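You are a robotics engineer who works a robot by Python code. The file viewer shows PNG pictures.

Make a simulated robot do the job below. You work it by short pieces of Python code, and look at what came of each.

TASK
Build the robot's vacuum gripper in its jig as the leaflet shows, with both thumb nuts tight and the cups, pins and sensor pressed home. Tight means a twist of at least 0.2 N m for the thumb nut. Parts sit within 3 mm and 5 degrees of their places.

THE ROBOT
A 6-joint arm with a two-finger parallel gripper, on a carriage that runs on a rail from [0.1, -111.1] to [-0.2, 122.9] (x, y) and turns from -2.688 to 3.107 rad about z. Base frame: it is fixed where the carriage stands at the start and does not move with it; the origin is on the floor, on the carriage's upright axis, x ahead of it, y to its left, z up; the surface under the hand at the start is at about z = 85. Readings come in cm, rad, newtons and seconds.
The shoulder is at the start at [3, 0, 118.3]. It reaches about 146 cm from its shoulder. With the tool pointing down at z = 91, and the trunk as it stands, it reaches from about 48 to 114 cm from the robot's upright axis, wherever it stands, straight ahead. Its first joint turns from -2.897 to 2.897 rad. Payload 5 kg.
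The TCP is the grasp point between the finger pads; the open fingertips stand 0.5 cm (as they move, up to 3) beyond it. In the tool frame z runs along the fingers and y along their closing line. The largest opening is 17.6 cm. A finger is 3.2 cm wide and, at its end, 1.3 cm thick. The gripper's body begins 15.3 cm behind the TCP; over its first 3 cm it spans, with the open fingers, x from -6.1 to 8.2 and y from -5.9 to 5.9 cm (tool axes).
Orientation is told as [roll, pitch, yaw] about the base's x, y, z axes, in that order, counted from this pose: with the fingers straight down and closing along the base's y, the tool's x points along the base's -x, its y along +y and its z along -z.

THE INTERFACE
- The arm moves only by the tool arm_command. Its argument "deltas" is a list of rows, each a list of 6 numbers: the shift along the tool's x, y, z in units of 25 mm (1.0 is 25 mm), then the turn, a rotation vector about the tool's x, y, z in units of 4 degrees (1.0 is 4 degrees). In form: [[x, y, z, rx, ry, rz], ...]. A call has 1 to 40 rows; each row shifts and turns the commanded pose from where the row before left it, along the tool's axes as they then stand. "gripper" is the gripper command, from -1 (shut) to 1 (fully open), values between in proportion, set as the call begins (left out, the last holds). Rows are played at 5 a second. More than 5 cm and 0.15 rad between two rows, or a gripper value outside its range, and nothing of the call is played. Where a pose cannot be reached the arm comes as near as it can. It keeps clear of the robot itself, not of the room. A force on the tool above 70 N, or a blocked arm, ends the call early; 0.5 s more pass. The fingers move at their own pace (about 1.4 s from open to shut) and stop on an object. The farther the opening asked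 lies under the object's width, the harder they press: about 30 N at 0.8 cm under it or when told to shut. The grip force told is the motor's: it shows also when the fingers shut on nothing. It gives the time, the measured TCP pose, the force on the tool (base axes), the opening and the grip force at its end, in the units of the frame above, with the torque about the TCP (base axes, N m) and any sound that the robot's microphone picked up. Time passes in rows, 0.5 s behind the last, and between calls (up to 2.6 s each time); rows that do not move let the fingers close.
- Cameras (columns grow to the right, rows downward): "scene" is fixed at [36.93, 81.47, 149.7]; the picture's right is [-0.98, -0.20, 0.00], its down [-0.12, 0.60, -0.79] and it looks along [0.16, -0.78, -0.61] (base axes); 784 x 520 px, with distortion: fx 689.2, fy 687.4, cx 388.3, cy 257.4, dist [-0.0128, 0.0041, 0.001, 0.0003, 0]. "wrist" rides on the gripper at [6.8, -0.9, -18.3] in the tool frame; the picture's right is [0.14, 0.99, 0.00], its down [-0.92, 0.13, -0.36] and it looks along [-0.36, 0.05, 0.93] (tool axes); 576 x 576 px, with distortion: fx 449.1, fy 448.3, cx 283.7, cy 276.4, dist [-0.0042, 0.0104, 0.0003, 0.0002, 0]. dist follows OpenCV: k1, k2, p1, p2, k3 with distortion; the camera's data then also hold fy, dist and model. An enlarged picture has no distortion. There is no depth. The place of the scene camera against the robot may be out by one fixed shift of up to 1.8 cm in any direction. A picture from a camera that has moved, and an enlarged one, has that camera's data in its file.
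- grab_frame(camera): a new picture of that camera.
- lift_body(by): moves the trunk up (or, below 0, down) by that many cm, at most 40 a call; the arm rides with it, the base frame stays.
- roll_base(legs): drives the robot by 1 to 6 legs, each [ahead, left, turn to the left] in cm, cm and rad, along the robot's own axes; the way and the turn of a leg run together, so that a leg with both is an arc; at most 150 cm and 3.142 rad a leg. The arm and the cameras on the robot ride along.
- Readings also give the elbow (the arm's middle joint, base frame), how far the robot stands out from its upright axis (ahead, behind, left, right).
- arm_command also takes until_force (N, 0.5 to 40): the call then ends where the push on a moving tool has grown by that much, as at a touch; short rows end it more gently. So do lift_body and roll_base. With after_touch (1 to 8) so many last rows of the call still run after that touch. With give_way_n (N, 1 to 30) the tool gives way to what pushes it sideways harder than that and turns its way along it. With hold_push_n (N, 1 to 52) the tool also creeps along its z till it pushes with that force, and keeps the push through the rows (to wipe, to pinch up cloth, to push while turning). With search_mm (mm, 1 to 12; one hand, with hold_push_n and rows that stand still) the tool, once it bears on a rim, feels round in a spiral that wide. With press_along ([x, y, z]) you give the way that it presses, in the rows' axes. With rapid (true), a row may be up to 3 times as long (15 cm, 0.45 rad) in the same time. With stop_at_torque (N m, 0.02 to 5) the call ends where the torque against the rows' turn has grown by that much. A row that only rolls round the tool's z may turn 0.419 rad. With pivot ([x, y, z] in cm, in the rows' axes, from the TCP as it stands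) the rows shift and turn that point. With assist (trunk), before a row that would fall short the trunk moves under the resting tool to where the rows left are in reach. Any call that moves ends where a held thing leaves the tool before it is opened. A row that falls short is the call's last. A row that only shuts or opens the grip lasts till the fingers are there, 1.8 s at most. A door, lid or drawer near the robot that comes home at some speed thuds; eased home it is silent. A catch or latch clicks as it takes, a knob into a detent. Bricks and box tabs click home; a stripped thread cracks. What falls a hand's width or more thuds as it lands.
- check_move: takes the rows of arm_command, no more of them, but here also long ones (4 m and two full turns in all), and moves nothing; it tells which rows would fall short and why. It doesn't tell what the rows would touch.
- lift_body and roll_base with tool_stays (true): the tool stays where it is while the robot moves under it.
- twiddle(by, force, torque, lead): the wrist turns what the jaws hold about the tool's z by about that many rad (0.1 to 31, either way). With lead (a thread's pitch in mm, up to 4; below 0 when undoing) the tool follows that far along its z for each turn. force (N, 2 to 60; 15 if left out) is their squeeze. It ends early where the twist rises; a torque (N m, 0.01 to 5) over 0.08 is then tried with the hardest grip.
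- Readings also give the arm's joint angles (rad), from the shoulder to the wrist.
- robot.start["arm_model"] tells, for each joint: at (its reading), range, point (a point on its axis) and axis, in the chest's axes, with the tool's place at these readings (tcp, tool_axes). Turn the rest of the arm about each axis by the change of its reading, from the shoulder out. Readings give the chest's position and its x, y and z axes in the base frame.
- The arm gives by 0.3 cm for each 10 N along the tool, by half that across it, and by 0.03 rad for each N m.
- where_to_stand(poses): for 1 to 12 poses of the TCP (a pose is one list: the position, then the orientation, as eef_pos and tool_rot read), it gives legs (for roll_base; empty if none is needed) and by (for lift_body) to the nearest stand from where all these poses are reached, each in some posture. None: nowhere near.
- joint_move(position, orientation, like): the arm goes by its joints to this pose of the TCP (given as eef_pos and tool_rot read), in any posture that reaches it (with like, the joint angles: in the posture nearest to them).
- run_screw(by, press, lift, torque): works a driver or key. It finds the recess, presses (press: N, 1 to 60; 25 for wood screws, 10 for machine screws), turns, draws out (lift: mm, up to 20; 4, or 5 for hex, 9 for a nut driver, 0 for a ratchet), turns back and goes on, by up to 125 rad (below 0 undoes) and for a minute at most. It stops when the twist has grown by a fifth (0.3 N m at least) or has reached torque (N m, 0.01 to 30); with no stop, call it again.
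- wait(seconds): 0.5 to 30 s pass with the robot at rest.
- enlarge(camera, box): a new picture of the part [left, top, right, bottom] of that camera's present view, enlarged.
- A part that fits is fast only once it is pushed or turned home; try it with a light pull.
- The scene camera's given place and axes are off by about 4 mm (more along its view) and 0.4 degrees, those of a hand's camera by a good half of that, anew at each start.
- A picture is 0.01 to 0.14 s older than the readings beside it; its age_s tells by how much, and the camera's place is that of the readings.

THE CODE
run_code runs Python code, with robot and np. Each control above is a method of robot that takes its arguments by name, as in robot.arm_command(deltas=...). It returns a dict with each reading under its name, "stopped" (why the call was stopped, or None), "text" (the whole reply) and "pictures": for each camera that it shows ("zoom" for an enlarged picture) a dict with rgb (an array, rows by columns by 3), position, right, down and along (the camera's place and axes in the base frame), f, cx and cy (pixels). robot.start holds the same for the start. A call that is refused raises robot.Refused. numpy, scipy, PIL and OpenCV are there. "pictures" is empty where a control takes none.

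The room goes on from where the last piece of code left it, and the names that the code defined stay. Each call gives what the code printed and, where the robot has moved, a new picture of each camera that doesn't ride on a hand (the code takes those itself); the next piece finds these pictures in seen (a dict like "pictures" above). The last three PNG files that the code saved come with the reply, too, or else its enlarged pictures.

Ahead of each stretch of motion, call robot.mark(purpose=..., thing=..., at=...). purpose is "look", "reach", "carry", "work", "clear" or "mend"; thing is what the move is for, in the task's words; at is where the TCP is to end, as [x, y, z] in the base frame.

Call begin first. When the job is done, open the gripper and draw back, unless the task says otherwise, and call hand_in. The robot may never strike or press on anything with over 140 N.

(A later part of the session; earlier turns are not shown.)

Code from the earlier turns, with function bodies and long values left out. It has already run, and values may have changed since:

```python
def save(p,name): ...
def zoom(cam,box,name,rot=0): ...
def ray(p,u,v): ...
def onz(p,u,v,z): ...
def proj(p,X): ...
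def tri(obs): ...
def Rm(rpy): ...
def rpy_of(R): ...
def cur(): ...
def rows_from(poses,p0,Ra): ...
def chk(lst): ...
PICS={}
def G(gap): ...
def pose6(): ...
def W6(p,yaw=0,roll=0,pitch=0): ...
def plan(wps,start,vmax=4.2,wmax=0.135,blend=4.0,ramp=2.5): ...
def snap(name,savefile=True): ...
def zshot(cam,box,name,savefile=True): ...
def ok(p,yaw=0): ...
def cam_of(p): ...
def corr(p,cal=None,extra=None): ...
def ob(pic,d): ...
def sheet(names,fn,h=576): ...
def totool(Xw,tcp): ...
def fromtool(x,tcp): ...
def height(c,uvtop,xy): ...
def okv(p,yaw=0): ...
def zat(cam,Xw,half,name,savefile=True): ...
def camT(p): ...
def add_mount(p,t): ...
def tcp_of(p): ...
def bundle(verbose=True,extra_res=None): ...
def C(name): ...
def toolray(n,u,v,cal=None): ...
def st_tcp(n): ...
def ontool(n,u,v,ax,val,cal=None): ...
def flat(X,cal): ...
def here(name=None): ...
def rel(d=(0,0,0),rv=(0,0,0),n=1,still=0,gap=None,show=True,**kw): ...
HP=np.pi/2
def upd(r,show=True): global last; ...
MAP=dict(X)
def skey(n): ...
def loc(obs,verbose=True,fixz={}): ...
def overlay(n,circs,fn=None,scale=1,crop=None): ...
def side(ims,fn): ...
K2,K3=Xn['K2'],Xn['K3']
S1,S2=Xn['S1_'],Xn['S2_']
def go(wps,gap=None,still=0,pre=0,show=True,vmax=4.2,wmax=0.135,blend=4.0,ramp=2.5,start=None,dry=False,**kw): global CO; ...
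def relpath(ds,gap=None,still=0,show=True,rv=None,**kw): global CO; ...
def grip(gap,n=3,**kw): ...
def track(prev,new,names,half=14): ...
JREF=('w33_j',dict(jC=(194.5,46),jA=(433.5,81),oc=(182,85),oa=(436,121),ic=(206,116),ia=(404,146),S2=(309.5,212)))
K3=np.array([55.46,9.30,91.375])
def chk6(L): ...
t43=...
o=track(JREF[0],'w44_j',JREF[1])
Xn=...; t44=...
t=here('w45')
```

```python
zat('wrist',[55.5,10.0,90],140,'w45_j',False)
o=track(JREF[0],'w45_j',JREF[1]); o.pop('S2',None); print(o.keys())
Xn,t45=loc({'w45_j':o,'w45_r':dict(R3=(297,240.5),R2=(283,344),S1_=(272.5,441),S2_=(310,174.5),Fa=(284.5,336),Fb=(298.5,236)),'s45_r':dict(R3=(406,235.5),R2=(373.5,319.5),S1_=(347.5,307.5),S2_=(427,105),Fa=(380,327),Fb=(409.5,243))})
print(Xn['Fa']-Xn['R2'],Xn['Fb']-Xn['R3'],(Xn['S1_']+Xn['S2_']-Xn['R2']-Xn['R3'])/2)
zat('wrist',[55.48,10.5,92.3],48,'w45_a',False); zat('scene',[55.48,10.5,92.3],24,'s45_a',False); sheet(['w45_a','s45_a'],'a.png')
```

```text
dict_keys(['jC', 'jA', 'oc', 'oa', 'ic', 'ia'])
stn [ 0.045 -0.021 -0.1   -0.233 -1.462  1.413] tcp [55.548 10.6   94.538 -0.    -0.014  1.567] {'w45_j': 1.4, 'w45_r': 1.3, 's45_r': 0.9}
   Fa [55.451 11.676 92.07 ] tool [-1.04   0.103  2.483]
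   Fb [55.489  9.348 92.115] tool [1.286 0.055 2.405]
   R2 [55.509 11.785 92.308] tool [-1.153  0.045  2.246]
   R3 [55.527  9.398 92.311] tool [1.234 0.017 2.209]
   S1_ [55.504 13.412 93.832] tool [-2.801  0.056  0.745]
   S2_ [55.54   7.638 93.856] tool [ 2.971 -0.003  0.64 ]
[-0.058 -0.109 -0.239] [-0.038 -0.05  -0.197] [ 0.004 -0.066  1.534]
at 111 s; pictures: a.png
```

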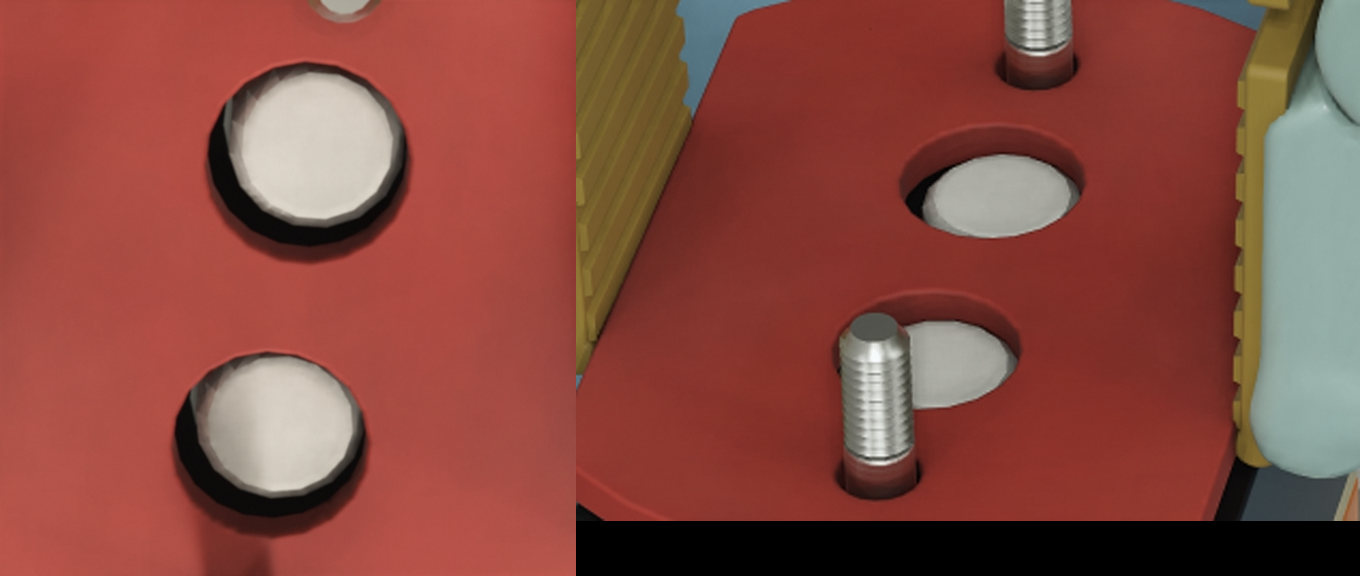

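```python
relpath([(-0.035,-0.06,0.02),(0,0,0)]+[(0,0,-0.15)]*7,until_force=6)
t=here('w46'); print(t,t[2]-t45[2])
zat('wrist',[55.5,10.5,t[2]-2.2],130,'w46_r')
zat('scene',[55.5,10.5,t[2]-2],50,'s46_r')
```

```text
t 113.2 pos [55.39, 10.44, 93.97] rot [0.0, -0.016, 1.566] F [-0.3, 0.4, 0.2] T [0.01, -0.01, 0.01] gap 5.65 gf 29.4
    ["stopped in row 8: the force on the tool changed by as much as was asked; the commanded pose now lies on the row's line, as far along as the tool got"]
[55.432 10.458 94.002  0.    -0.015  1.566] -0.5359489127968686
at 113 s; pictures: scene, w46_r.png, s46_r.png
```

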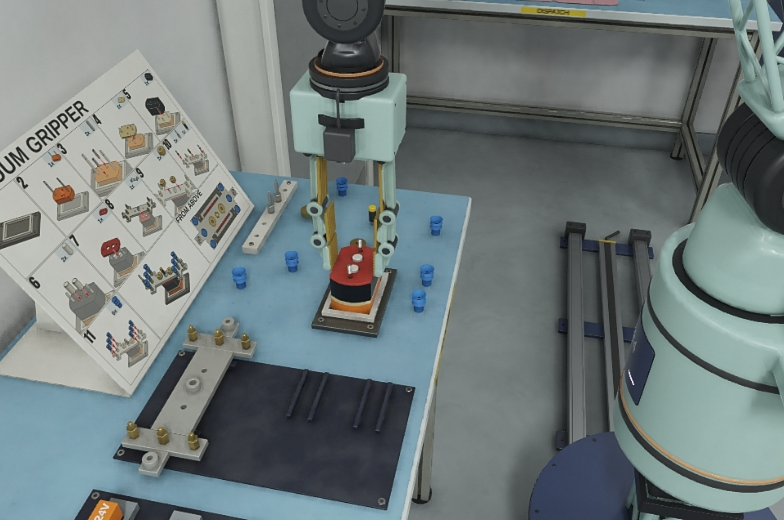

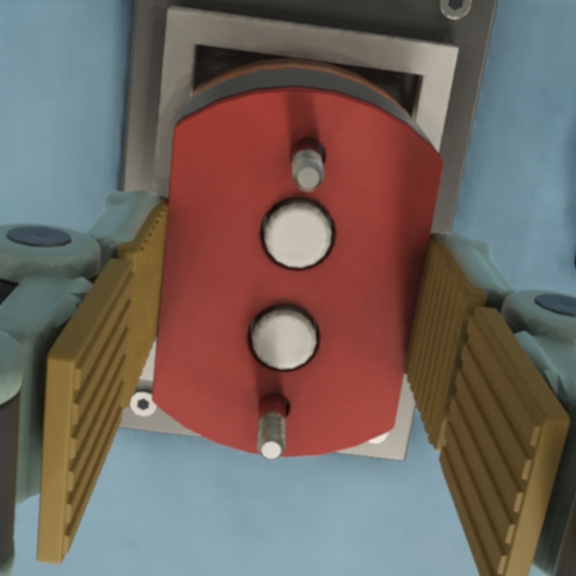

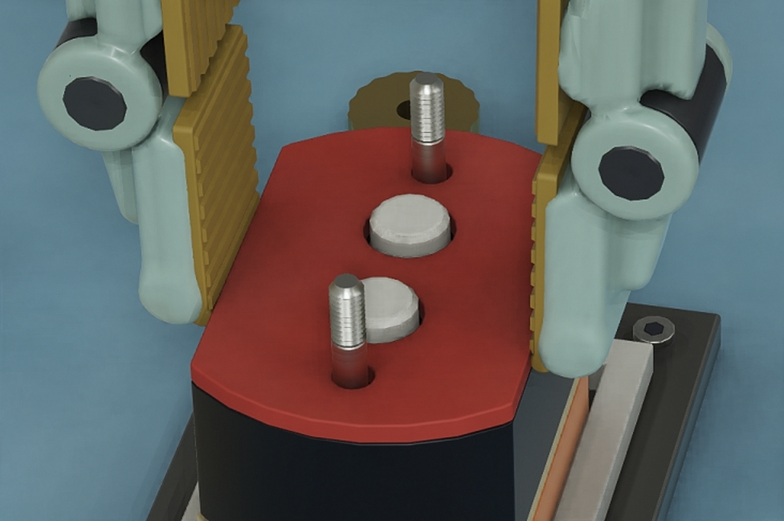

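```python
fz=(MAP['fh1'][2]+MAP['fh2'][2])/2; fc=(MAP['fh1']+MAP['fh2'])/2; d=MAP['fb2']-MAP['fb1']; fy=np.arctan2(d[1],d[0]); print(fc,fy,MAP['fbc'])
c=C('s_fr1'); a=onz(c,559,267,fz); print(a,height(c,(563,291),a[:2]), onz(c,464,259,fz),onz(c,278,229,fz))
robot.mark(purpose='reach',thing='cup frame',at=[fc[0],fc[1],89.15])
st=here()
go([W6((st[0],st[1]+0.3,97.4),HP),W6((fc[0]-1,fc[1]-2,96),fy),W6((fc[0],fc[1],94),fy),W6((fc[0],fc[1],91),fy)],gap=6.8,pre=2,blend=[1.2,3,1],still=1,start=st)
t=here('w47')
zat('wrist',fc,150,'w47_f')
zat('scene',fc+[0,0,1],60,'s47_f')
zat('scene',[55.5,10.5,92],45,'s47_k')
```

```text
[69.969 31.941 87.204] 1.570870472468725 [69.969 31.931 88.172]
[65.444 25.232 87.204] [65.448 25.234 86.422] [67.668 25.436 87.204] [72.243 25.405 87.204]
t 116.5 pos [70.01, 32.13, 91.06] rot [0.001, 0.002, 1.574] F [0.8, 0.3, 0.2] T [0.0, -0.03, 0.0] gap 6.74 gf 0.0
    err [-0.019  0.214  0.069 -0.     0.003  0.002]
at 117 s; pictures: scene, w47_f.png, s47_f.png, s47_k.png
```

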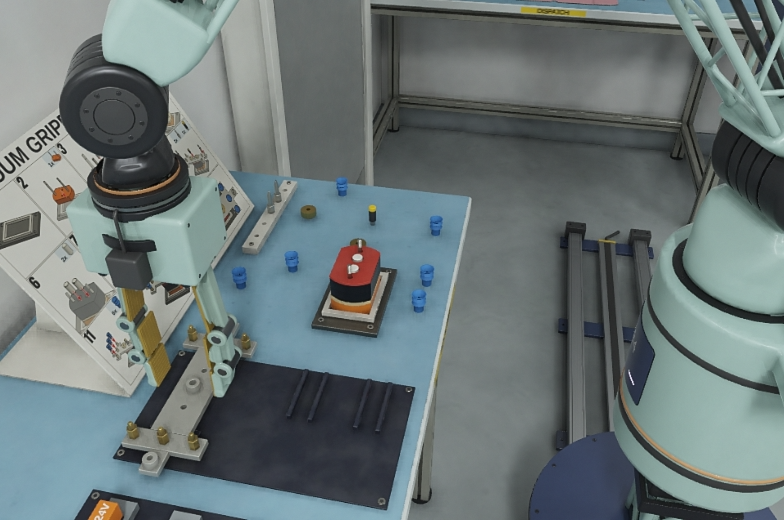

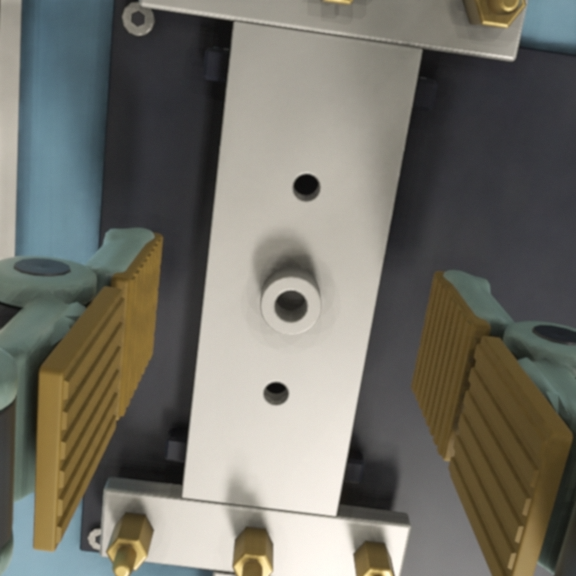

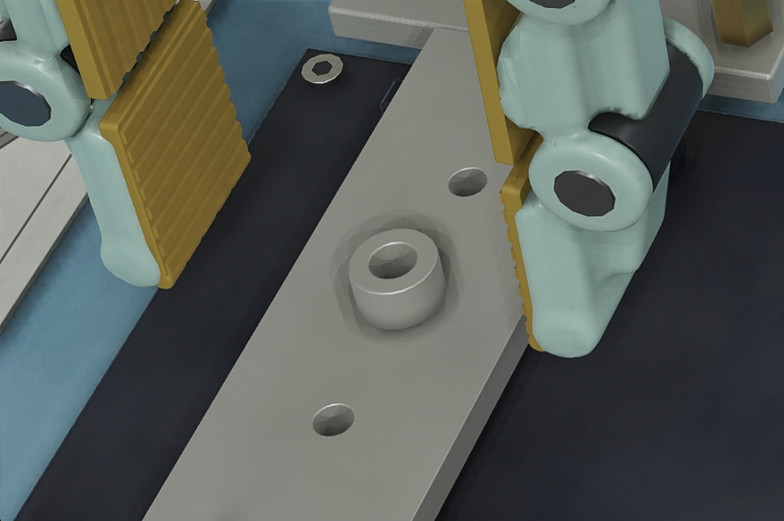

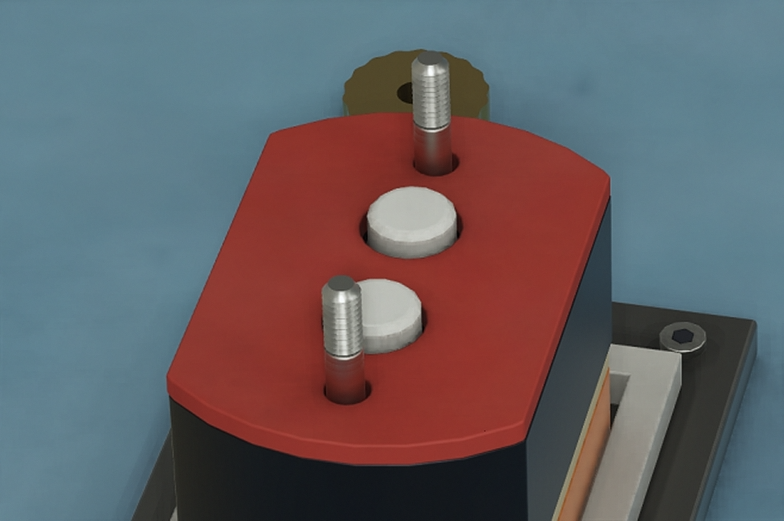

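```python
Xn,t47=loc({'w47_f':dict(fh1=(306.5,187),fh2=(276,393),fbc=(291,305.5),m1=(138.5,19),fb_=(412,387)),'s47_f':dict(fb_=(526,335))})
print(totool(fc,t47))
go([W6((fc[0],fc[1]+0.03,t47[2]-0.8),fy),W6((fc[0],fc[1]+0.03,89.1),fy)],start=t47,vmax=2,blend=0.5)
grip(3.6)
t=here('w48'); print(t)
zat('wrist',fc,150,'w48_f')
zat('scene',fc+[0,0,0.5],50,'s48_f')
```

```text
stn [ 0.083 -0.13   0.005 -1.763 -0.87  -0.65 ] tcp [69.992 32.018 91.07  -0.001  0.005  1.572] {'w47_f': 1.2, 's47_f': 0.7}
   fb_ [66.619 33.533 88.764] tool [-1.53   3.374  2.294]
[0.057 0.029 3.867]
t 117.7 pos [69.88, 32.17, 88.92] rot [0.001, 0.002, 1.574] F [-0.5, 0.0, -0.1] T [0.0, 0.04, 0.0] gap 6.74 gf 0.1
    err [-0.085  0.098 -0.134  0.     0.002  0.002]
t 118.8 pos [69.86, 32.16, 88.94] rot [-0.001, 0.002, 1.574] F [0.6, -0.1, -0.2] T [0.14, -0.03, 0.0] gap 4.59 gf 27.3
    ['mean force: [-0.26, -0.13, 0.37]']
[69.87  32.057 88.984 -0.001  0.003  1.573]
at 119 s; pictures: scene, w48_f.png, s48_f.png
```

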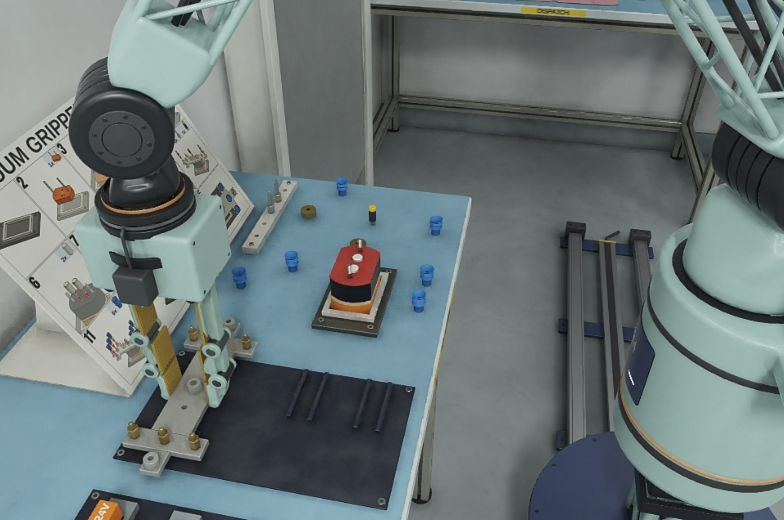

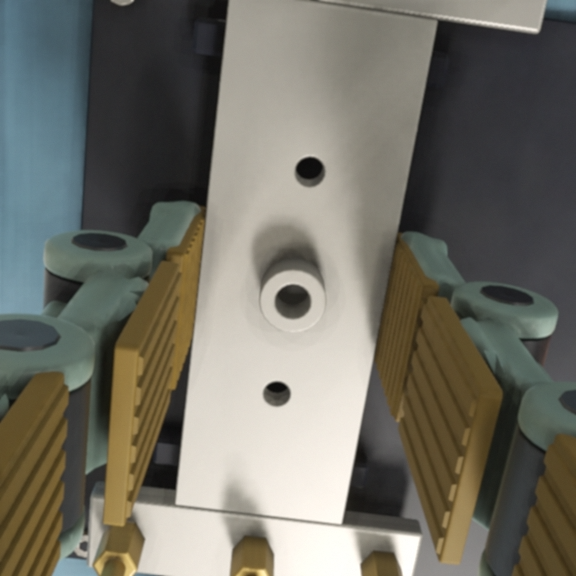

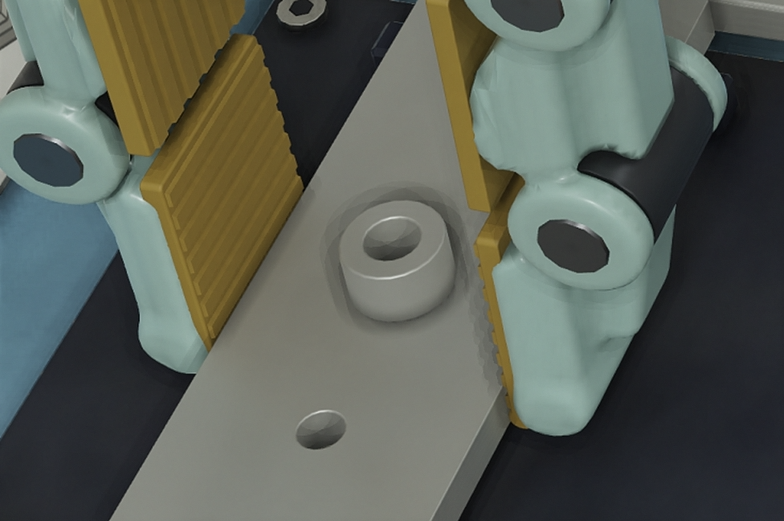

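```python
Hh={k:ontool('w48_f',*uv,2,1.77) for k,uv in dict(fh1=(310,171.5),fh2=(277,393.5)).items()}
ftc=np.mean(list(Hh.values()),0); print(Hh,ftc)
c=C('s47_k'); print(onz(c,341.5,283,93.83),onz(c,430,57.5,93.83))
AC=(S1+S2)/2
p=AC-Rm([0,0,HP+0.007])@ftc; p[2]=96.9
robot.mark(purpose='carry',thing='cup frame',at=[p[0],p[1],94.35])
st=here()
wp=[W6((st[0],st[1],93),fy),W6((65,25,98),HP),W6((p[0],p[1],98),HP+0.007),W6(p,HP+0.007)]
go(wp,blend=[2,3,0.8],still=1,start=st,vmax=3.5,ramp=3)
t=here('w49')
zat('wrist',[55.5,10.5,95],130,'w49_f')
zat('scene',[55.5,10.5,94.5],45,'s49_f')
save(PICS['w49'],'w49.png')
```

```text
{'fh1': array([2.931, 0.027, 1.77 ]), 'fh2': array([-2.84 ,  0.024,  1.77 ])} [0.045 0.025 1.77 ]
[55.488 13.435 93.83 ] [55.538  7.635 93.83 ]
t 122.1 pos [55.46, 10.54, 96.89] rot [0.001, 0.002, 1.574] F [-0.5, 0.5, -2.9] T [0.04, -0.03, 0.0] gap 4.59 gf 26.9
    err [-0.004 -0.067 -0.008 -0.     0.002 -0.003]
at 122 s; pictures: scene, w49_f.png, s49_f.png, w49.png
```

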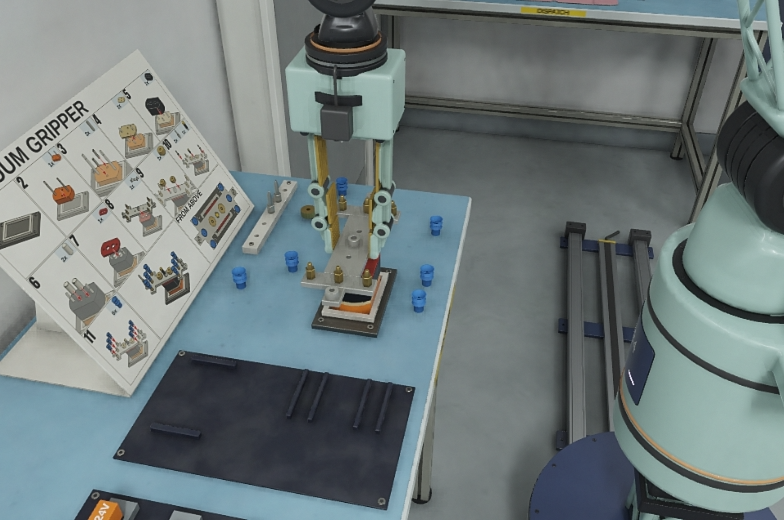

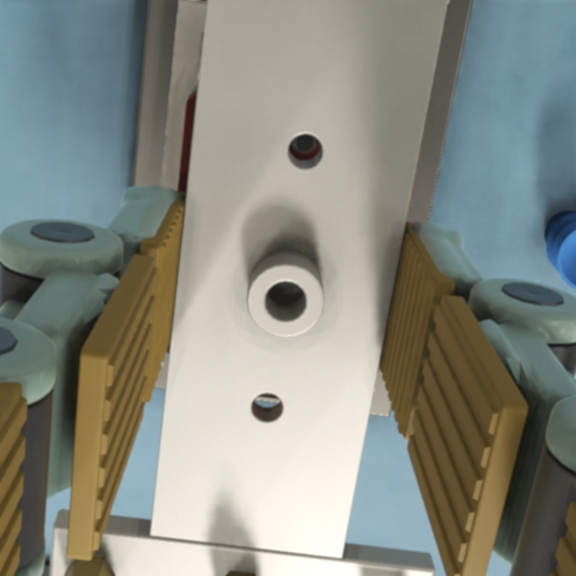

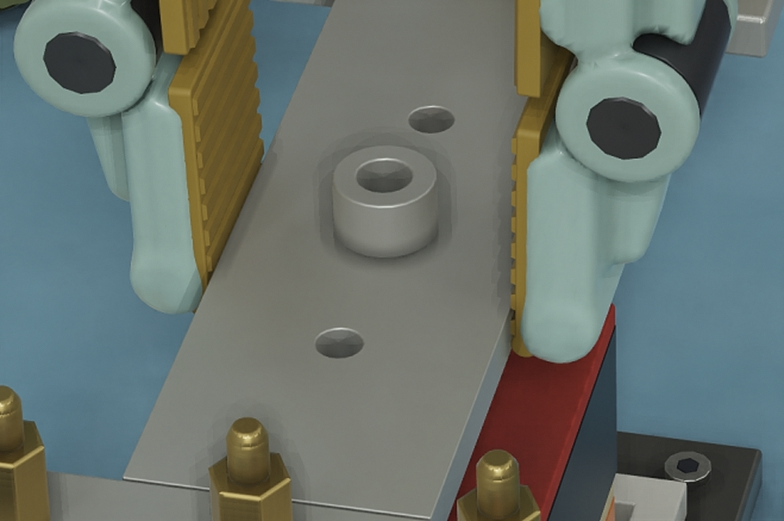

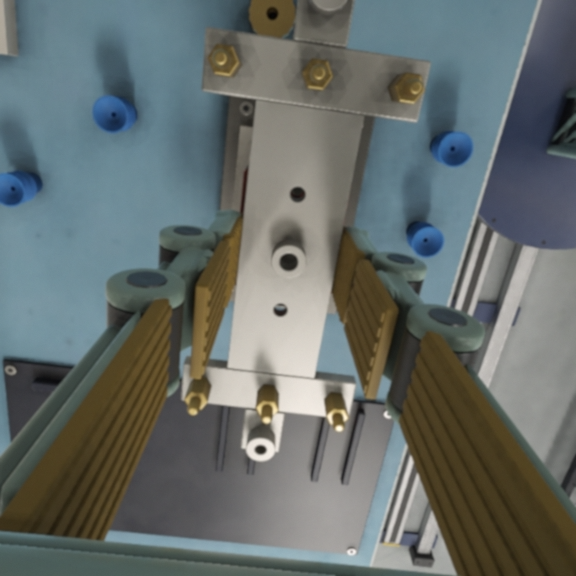

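```python
zshot('wrist',[190,0,340,150],'w49_n'); zat('wrist',[55.5,10.0,90],140,'w49_j',False)
Xn,t49=loc({'w49':dict(m1=(10.5,369.5)),'w49_f':dict(Fh1=(306,150),Fh2=(268,407.5),Fbc=(286,301)),'s49_f':dict(Fh1=(431.5,119.5),Fh2=(340,342.5),Fbc=(384.5,175))})
print(S1-Xn['Fh2'],S2-Xn['Fh1'])
zat('wrist',S1+[0,0,0.7],48,'w49_a',False); zat('wrist',S2+[0,0,0.7],48,'w49_b',False)
cs=[(S1,0.19,'lime'),(S2,0.19,'lime'),(Xn['Fh1'],0.35,'cyan'),(Xn['Fh2'],0.35,'cyan')]
side([overlay('w49_a',cs,scale=3,crop=(188,188,388,388)),overlay('w49_b',cs,scale=3,crop=(188,188,388,388))],'a.png')
```

```text
stn [ 0.014  0.03   0.004  0.528 -0.055  0.222] tcp [55.607 10.497 96.902 -0.001  0.002  1.575] {'w49': 0.2, 'w49_f': 0.2, 's49_f': 0.1}
   Fbc [55.576 10.465 96.075] tool [0.031 0.032 0.828]
   Fh1 [55.582  7.552 95.061] tool [2.942 0.04  1.846]
   Fh2 [55.56  13.361 95.079] tool [-2.868  0.037  1.819]
[-0.077  0.045 -1.24 ] [-0.054  0.082 -1.241]
at 122 s; pictures: w49_n.png, a.png
```

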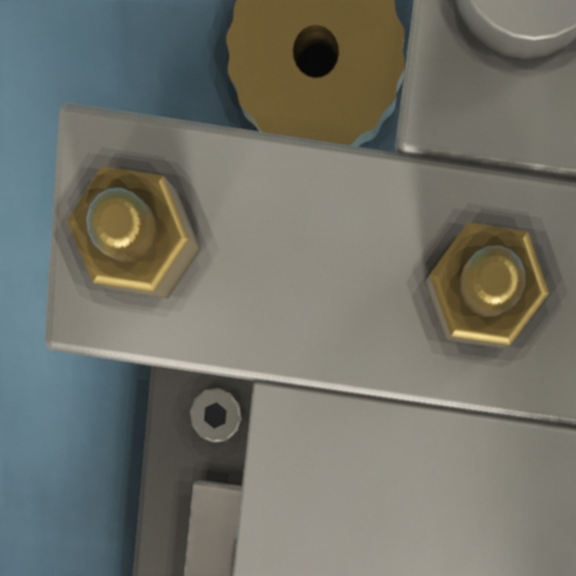

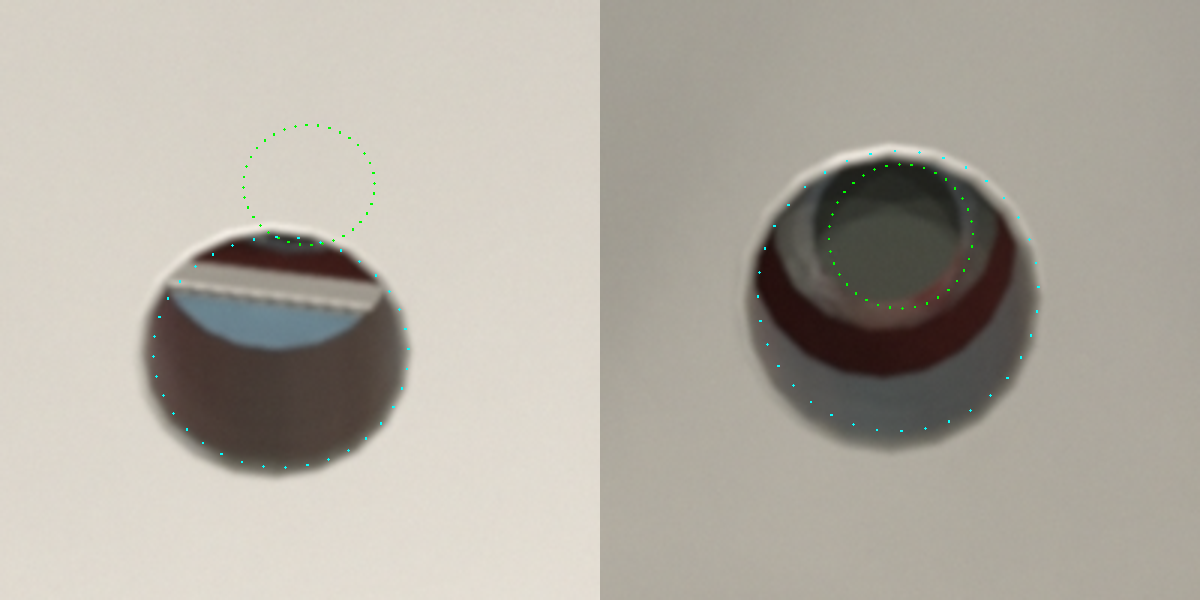

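```python
relpath([(-0.04,0.02,-0.1),(0,0,-0.15)]+[(0,0,-0.2)]*2+[(0,0,-0.35)]*3+[(0,0,-0.2)]*7,rv=(0,0,0.003),until_force=8)
t=here('w50'); print(t,t[2]-t49[2])
zat('wrist',[55.5,10.5,t[2]-1.8],130,'w50_f')
zat('scene',[55.5,10.5,t[2]-2],50,'s50_f')
```

```text
t 125.3 pos [55.47, 10.57, 94.48] rot [0.0, 0.003, 1.583] F [-1.5, 0.4, -1.9] T [0.01, 0.06, -0.01] gap 4.59 gf 27.5
    ["stopped in row 13: the force on the tool changed by as much as was asked; the commanded pose now lies on the row's line, as far along as the tool got"]
[55.483 10.502 94.488  0.001  0.002  1.581] -2.4148842303684432
at 125 s; pictures: scene, w50_f.png, s50_f.png
```

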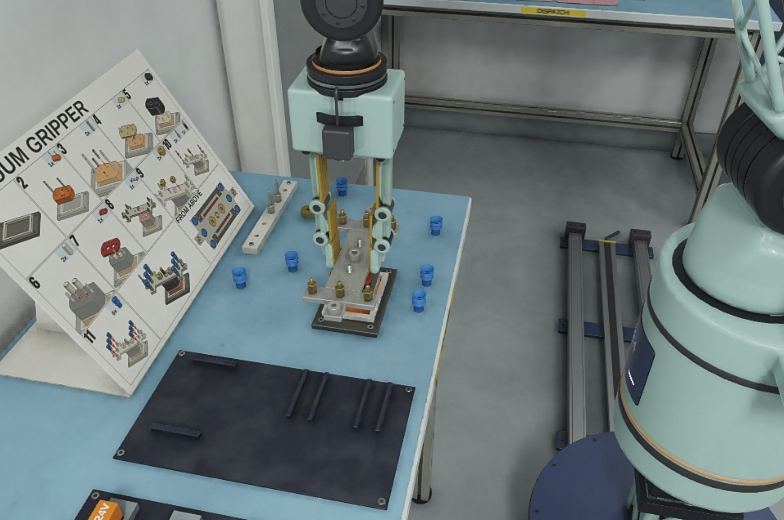

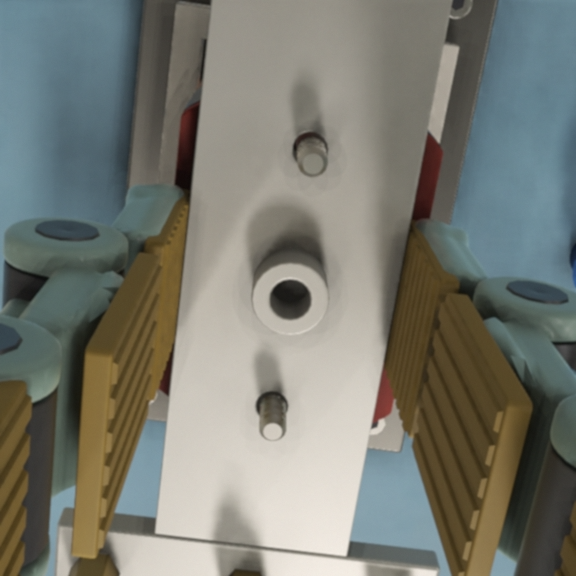

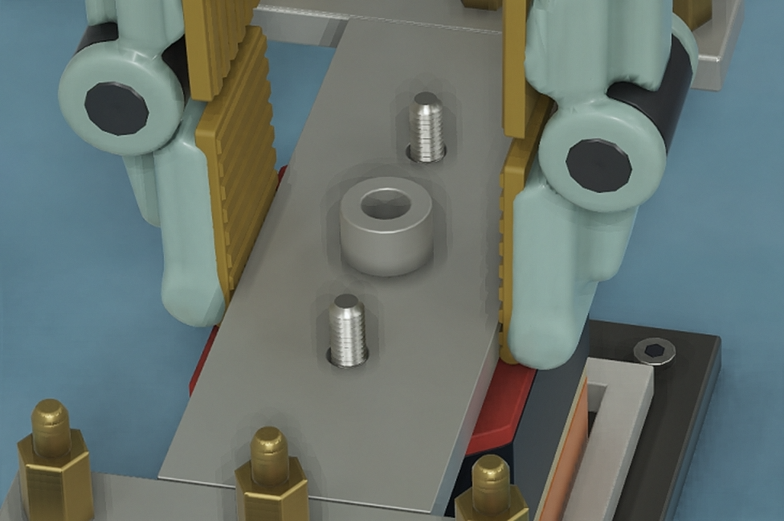

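```python
N1,N2=MAP['nut1'],MAP['nut2']; print(N1,N2)
c=C('s_rack'); a=onz(c,479.5,223,N1[2]); b=onz(c,569,223,N1[2]); print('dia',np.linalg.norm(a-b)); f=onz(c,524,246,N1[2]); print(height(c,(524,276),f[:2]))
robot.mark(purpose='reach',thing='thumb nut',at=[N1[0],N1[1],88.8])
st=here()
go([W6((st[0],st[1],98.3),HP),W6((60,4,98.3),HP)],gap=5.8,pre=2,blend=[1.2],start=st)
t=here('w51')
zat('wrist',[55.5,10.5,93],150,'w51_f',False)
zat('wrist',[55.5,1,93],130,'w51_n',False)
go([W6((N1[0],N1[1],94.5),HP),W6((N1[0],N1[1],90.3),HP)],gap=3.8,blend=[3],still=1)
t=here('w52')
zat('wrist',N1,80,'w52_n',False); zat('scene',N1+[0,0,0.5],35,'s52_n',False); sheet(['w52_n','s52_n'],'a.png')
sheet(['w51_f','w51_n'],'b.png')
zat('scene',[55.5,10.5,91.5],85,'s52_f')
```

```text
[68.134 -7.981 86.804] [57.979 -0.601 86.806]
dia 2.589758589184421
[67.823 -6.801 85.768]
t 127.6 pos [60.1, 4.0, 98.23] rot [0.001, -0.001, 1.574] F [0.0, 0.2, -0.2] T [-0.04, 0.01, 0.0] gap 5.75 gf 0.0
    err [ 0.056 -0.017 -0.079  0.002 -0.001  0.003]
t 129.3 pos [68.15, -8.06, 90.36] rot [0.006, -0.004, 1.575] F [0.2, -0.4, -0.7] T [-0.02, 0.02, 0.03] gap 3.75 gf 0.0
    err [ 0.002 -0.102  0.095  0.006 -0.003  0.003]
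at 129 s; pictures: scene, a.png, b.png, s52_f.png
```

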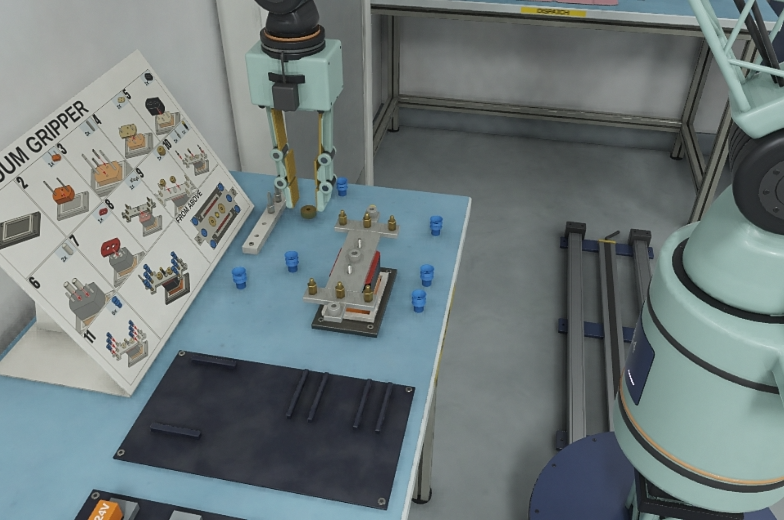

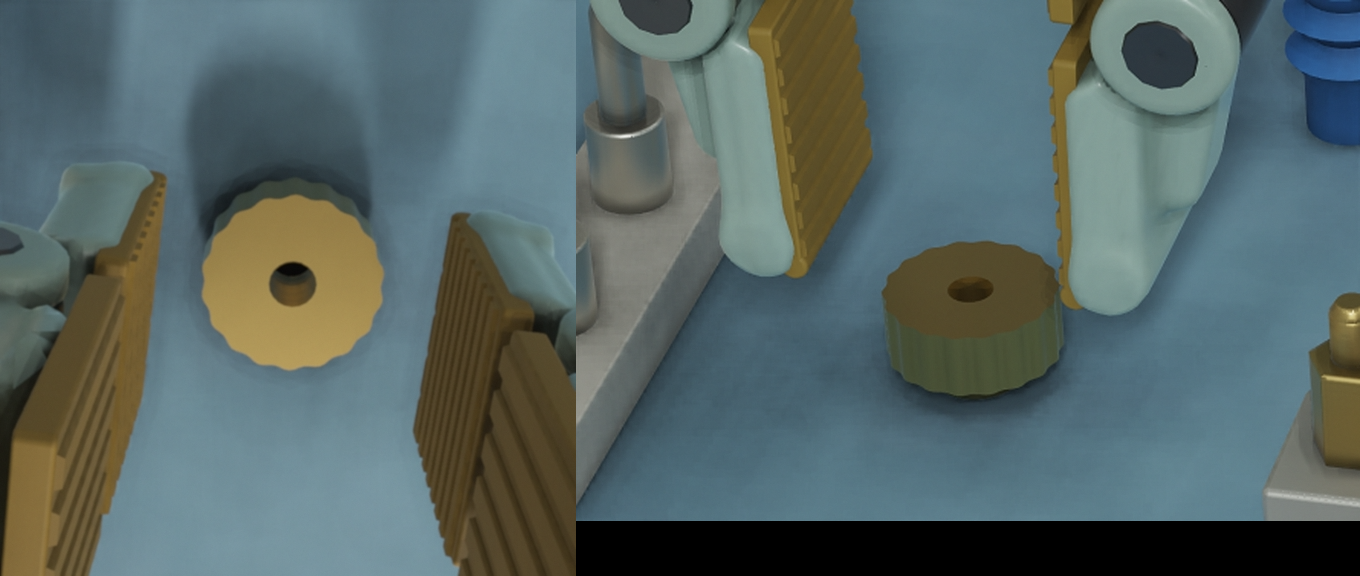

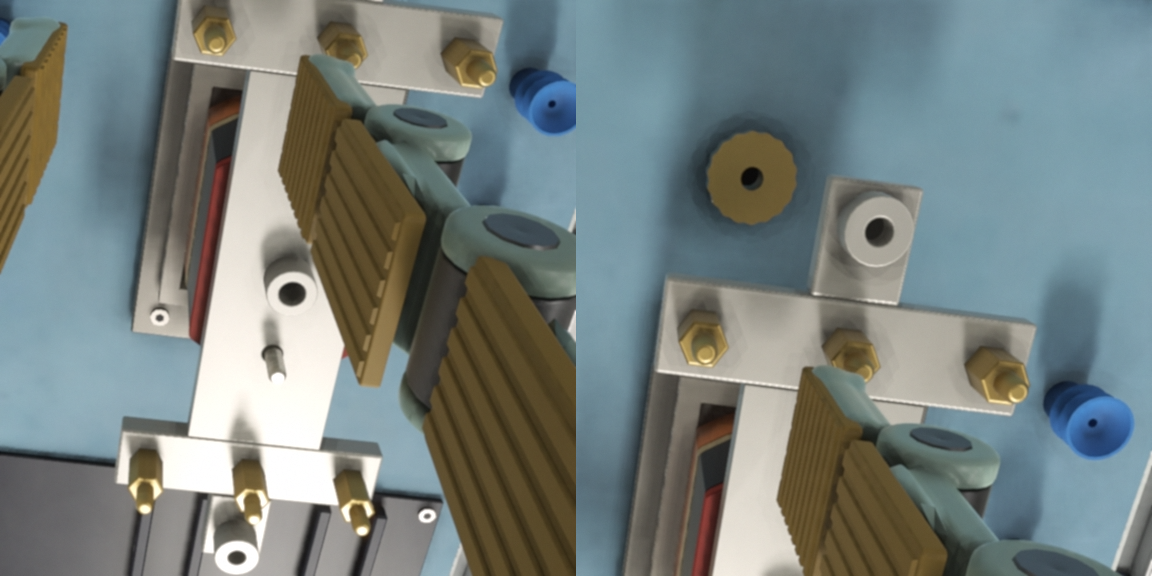

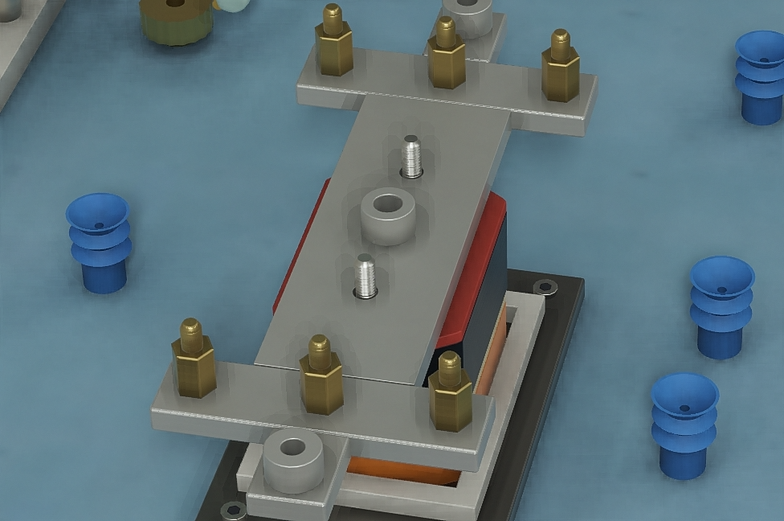

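```python
zat('scene',[55.5,1.5,93.5],50,'s52_a');zat('scene',[55.5,19,93.5],50,'s52_b')
Xn,t51=loc({'w51_f':dict(jD=(159.5,317),Bc=(292,292),S1_=(278.5,377),Bp=(236.5,557.5),B4=(145,508),B5=(254.5,520),B6=(362.5,529.5)),
 'w51_n':dict(nut2=(752-576,178.5),Bm=(878.5-576,232),B1=(706-576,352),B3=(1018-576,390)),
 's52_f':dict(Bc=(387.5,203),S1_=(364.5,257.5),Bp=(293,447),B4=(190.5,322.5),B5=(319,339),B6=(448.5,355.5),Bm=(467,1),B1=(332,7),B3=(561,33))})
```

```text
stn [ 0.101  0.039  0.041  0.753 -0.399 -1.09 ] tcp [60.129  4.021 98.259  0.002 -0.002  1.573] {'w51_f': 0.6, 'w51_n': 0.3, 's52_f': 0.5}
   B1 [59.235  2.673 94.786] tool [1.354 0.89  3.471]
   B3 [52.053  2.582 94.754] tool [1.431 8.073 3.514]
   B4 [59.085 18.259 94.793] tool [-14.232   1.01    3.501]
   B5 [55.494 18.249 94.814] tool [-14.229   4.601   3.486]
   B6 [51.929 18.184 94.795] tool [-14.17    8.166   3.51 ]
   Bc [55.589 10.414 93.535] tool [-6.391  4.52   4.747]
   Bm [55.679 -0.31  93.539] tool [4.334 4.451 4.717]
   Bp [55.471 21.235 93.55 ] tool [-17.212   4.616   4.756]
   S1_ [55.506 13.356 93.811] tool [-9.333  4.597  4.477]
at 129 s; pictures: s52_a.png, s52_b.png
```

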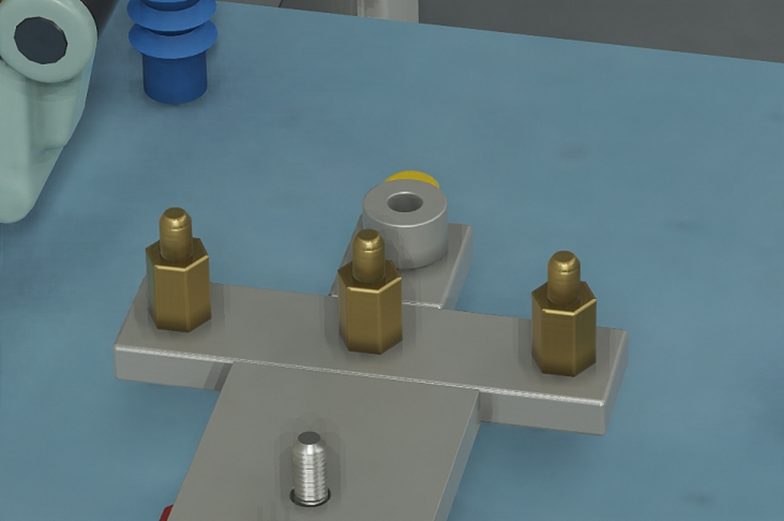

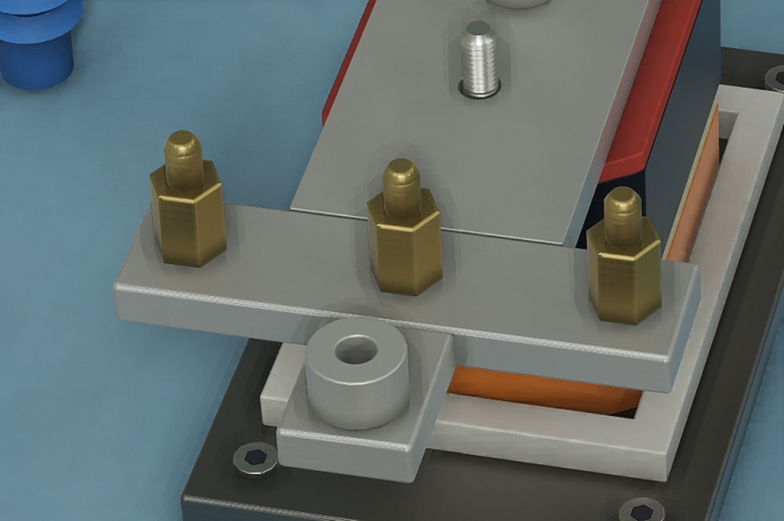

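```python
FR=dict(Xn)
Xn,t52=loc({'w52_n':dict(nut1=(293,283.5),fb_=(414,431)),'s52_n':dict(fb_=(1061-576,295))})
print(totool(N1,t52))
CO=np.array([0.004,-0.002,1.574])
go([W6((N1[0],N1[1]+0.0,t52[2]-0.6),HP),W6((N1[0],N1[1]+0.0,N1[2]+1.85),HP)],start=t52,vmax=2,blend=0.4,still=1)
t=here('w53')
zat('wrist',N1,80,'w53_n',False); zat('scene',N1+[0,0,0.5],35,'s53_n',False); sheet(['w53_n','s53_n'],'a.png')
```

```text
stn [ 0.045  0.053  0.018  0.793 -0.643 -0.109] tcp [68.179 -8.039 90.453  0.006 -0.003  1.574] {'w52_n': 0.2, 's52_n': 0.1}
   fb_ [66.225 -6.448 87.963] tool [-1.589  1.935  2.506]
[-0.048  0.024  3.649]
t 130.4 pos [68.0, -8.09, 88.57] rot [-0.005, -0.005, 1.566] F [-1.1, 1.0, 0.3] T [-0.01, -0.02, 0.0] gap 3.75 gf 0.0
    err [-0.048 -0.076 -0.169 -0.006 -0.003 -0.007]
at 130 s; pictures: scene, a.png
```

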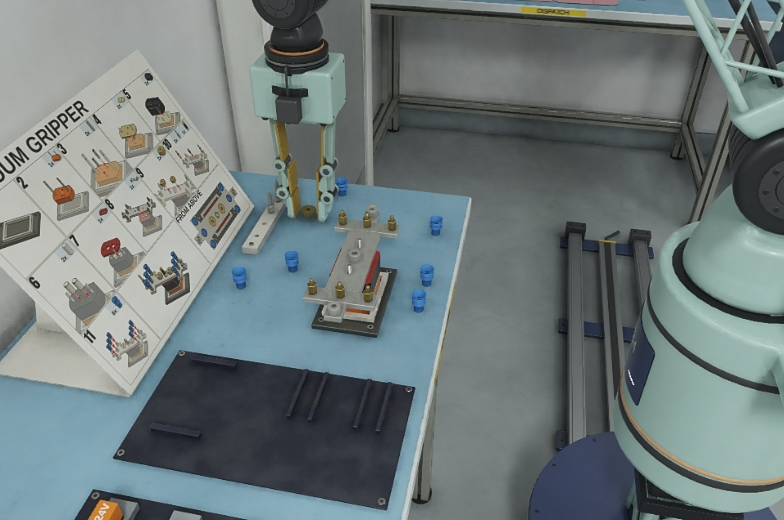

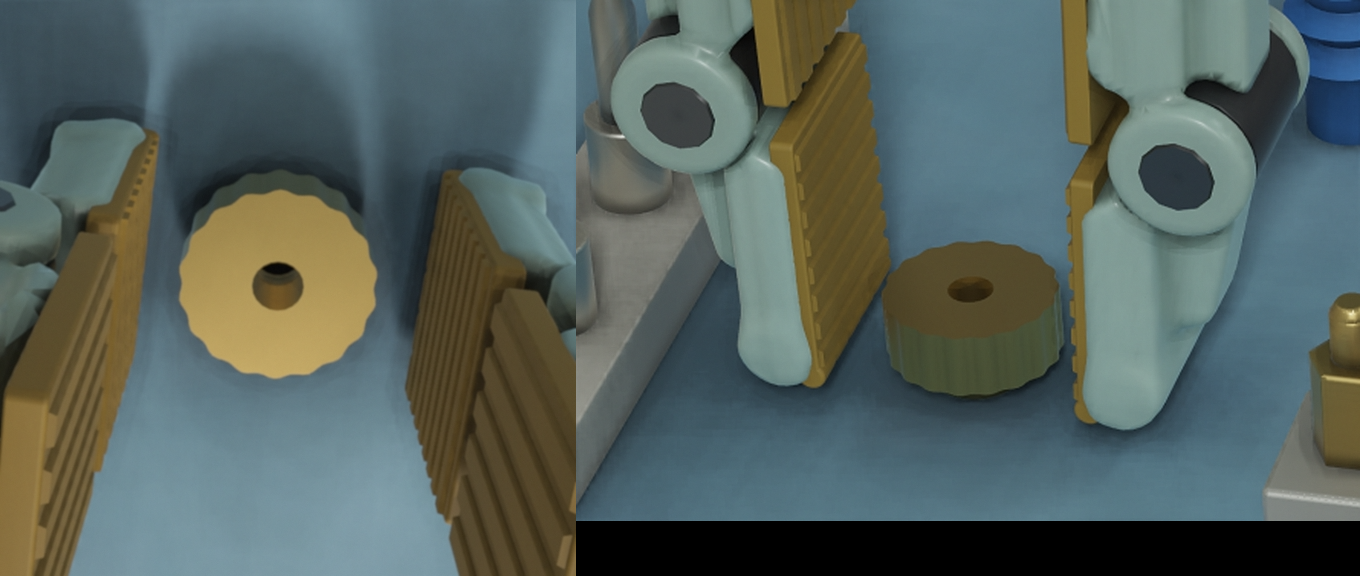

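```python
Xn,t53=loc({'w53_n':dict(nut1=(278,286),fb_=(405,388)),'s53_n':dict(fb_=(1073-576,410))})
q=totool(N1,t53); print(q)
def go(wps,gap=None,still=0,pre=0,show=True,vmax=4.2,wmax=0.135,blend=4.0,ramp=2.5,start=None,dry=False,**kw):
    global CO
    st=(here() if start is None else np.array(start,float)).copy()
    e=st[3:]-CO; e[2]=(e[2]+np.pi)%(2*np.pi)-np.pi
    st[3:]=CO+np.where(np.abs(e)<0.005,0,np.where(np.abs(e)<0.015,e-np.sign(e)*0.005,e))
    Q=plan(wps,st,vmax,wmax,blend,ramp)
    rows=[[0.]*6]*pre+rows_from([(q[:3],Rm(q[3:])) for q in Q],st[:3],Rm(st[3:]))+[[0.]*6]*still
    t=robot.check_move(deltas=rows)['text']
    if dry: print(len(rows),t); return Q
    if not t.startswith('every'): raise RuntimeError('not moved: '+t)
    a=dict(deltas=rows,**kw)
    if gap is not None: a['gripper']=G(gap)
    r=upd(robot.arm_command(**a),show); CO=Q[-1][3:].copy()
    if show: print('    err',(here()-Q[-1]).round(3))
    return r
d=Rm(t53[3:])@np.array([q[0]*0.6,(q[1]-0.02)*0.6,0])
relpath([d],still=3,gap=1.5)
t=here('w54')
zat('wrist',N1,80,'w54_n',False); zat('scene',N1+[0,0,0.5],35,'s54_n',False); sheet(['w54_n','s54_n'],'a.png')
```

```text
stn [-0.107  0.01  -0.006  0.133  1.018  0.116] tcp [68.046 -8.012 88.395 -0.005 -0.002  1.563] {'w53_n': 0.4, 's53_n': 0.3}
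   fb_ [66.17  -6.445 85.976] tool [-1.546  1.9    2.414]
[-0.028 -0.08   1.592]
t 131.8 pos [68.11, -7.98, 88.43] rot [-0.008, -0.003, 1.566] F [-0.1, 0.1, -0.3] T [0.05, -0.01, 0.02] gap 2.55 gf 27.9
    ['mean force: [-0.11, -0.19, 0.07]']
at 132 s; pictures: scene, a.png
```

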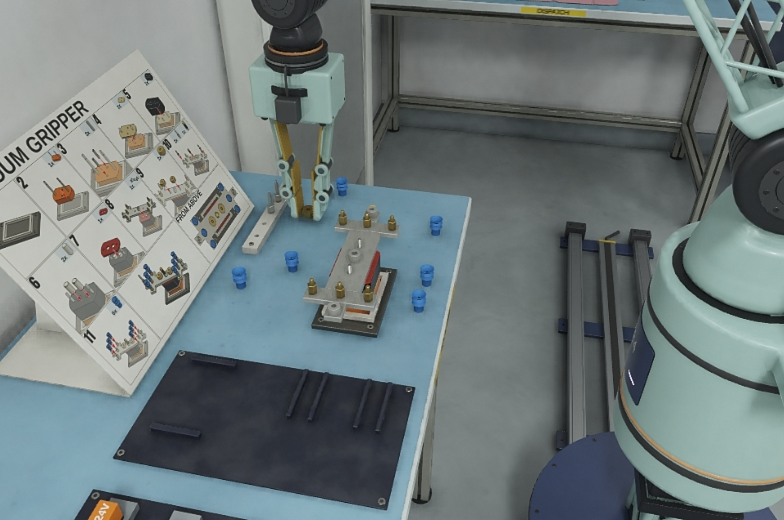

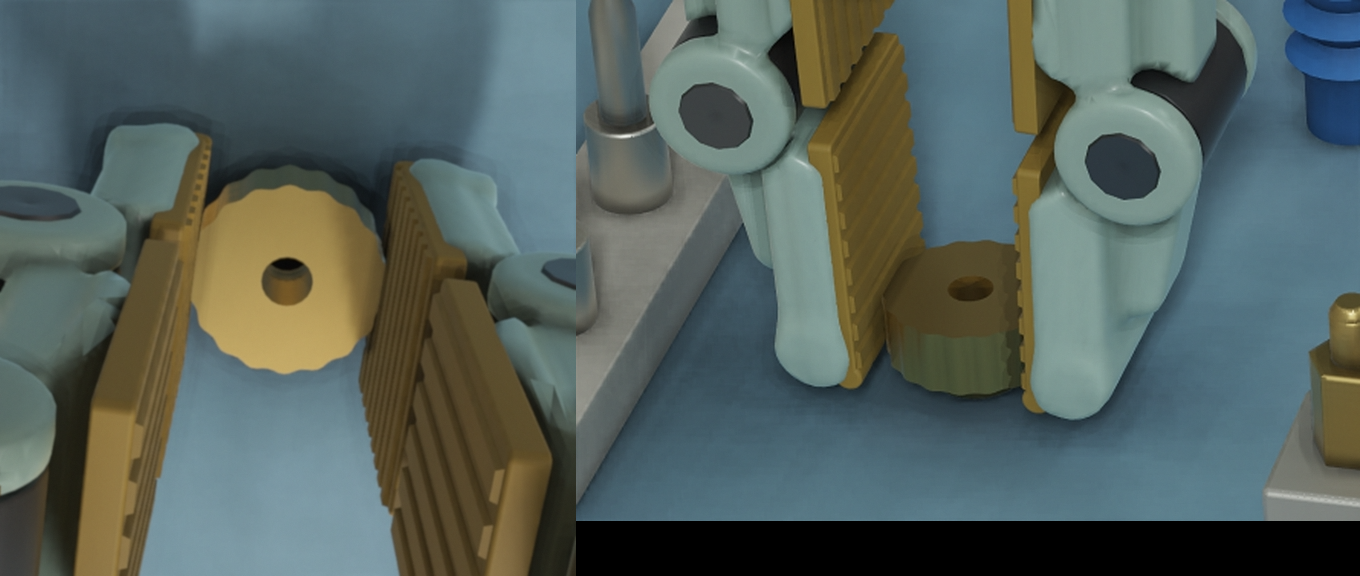

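```python
nt=ontool('w54_n',287,281.5,2,1.62); print(nt)
S1=np.array([55.506,13.37,93.82]); S2=onz(C('s52_a'),309,438,93.82); print(S2, onz(C('s52_b'),478,28,93.82))
p=S1-Rm([0,0,HP])@nt; p[2]=97.25
robot.mark(purpose='carry',thing='thumb nut',at=[p[0],p[1],96.8])
st=here()
go([W6((st[0],st[1],94),HP),W6((62,2,99),HP),W6((p[0],p[1],99),HP),W6(p,HP)],blend=[3,3,1.0],still=1,start=st)
t=here('w55')
zat('wrist',[55.5,9,93],150,'w55_f')
zat('wrist',S1+[0,0,1.5],60,'w55_n',False); zat('scene',S1+[0,0,1],35,'s55_n',False); sheet(['w55_n','s55_n'],'a.png')
```

```text
[-0.012  0.013  1.62 ]
[55.577  7.589 93.82 ] [55.521 13.363 93.82 ]
t 134.4 pos [55.52, 13.4, 97.18] rot [-0.002, 0.001, 1.564] F [0.6, 0.1, -1.2] T [0.03, 0.01, 0.0] gap 2.55 gf 28.0
    err [ 0.001 -0.011 -0.139 -0.004  0.001 -0.006]
at 134 s; pictures: scene, w55_f.png, a.png
```

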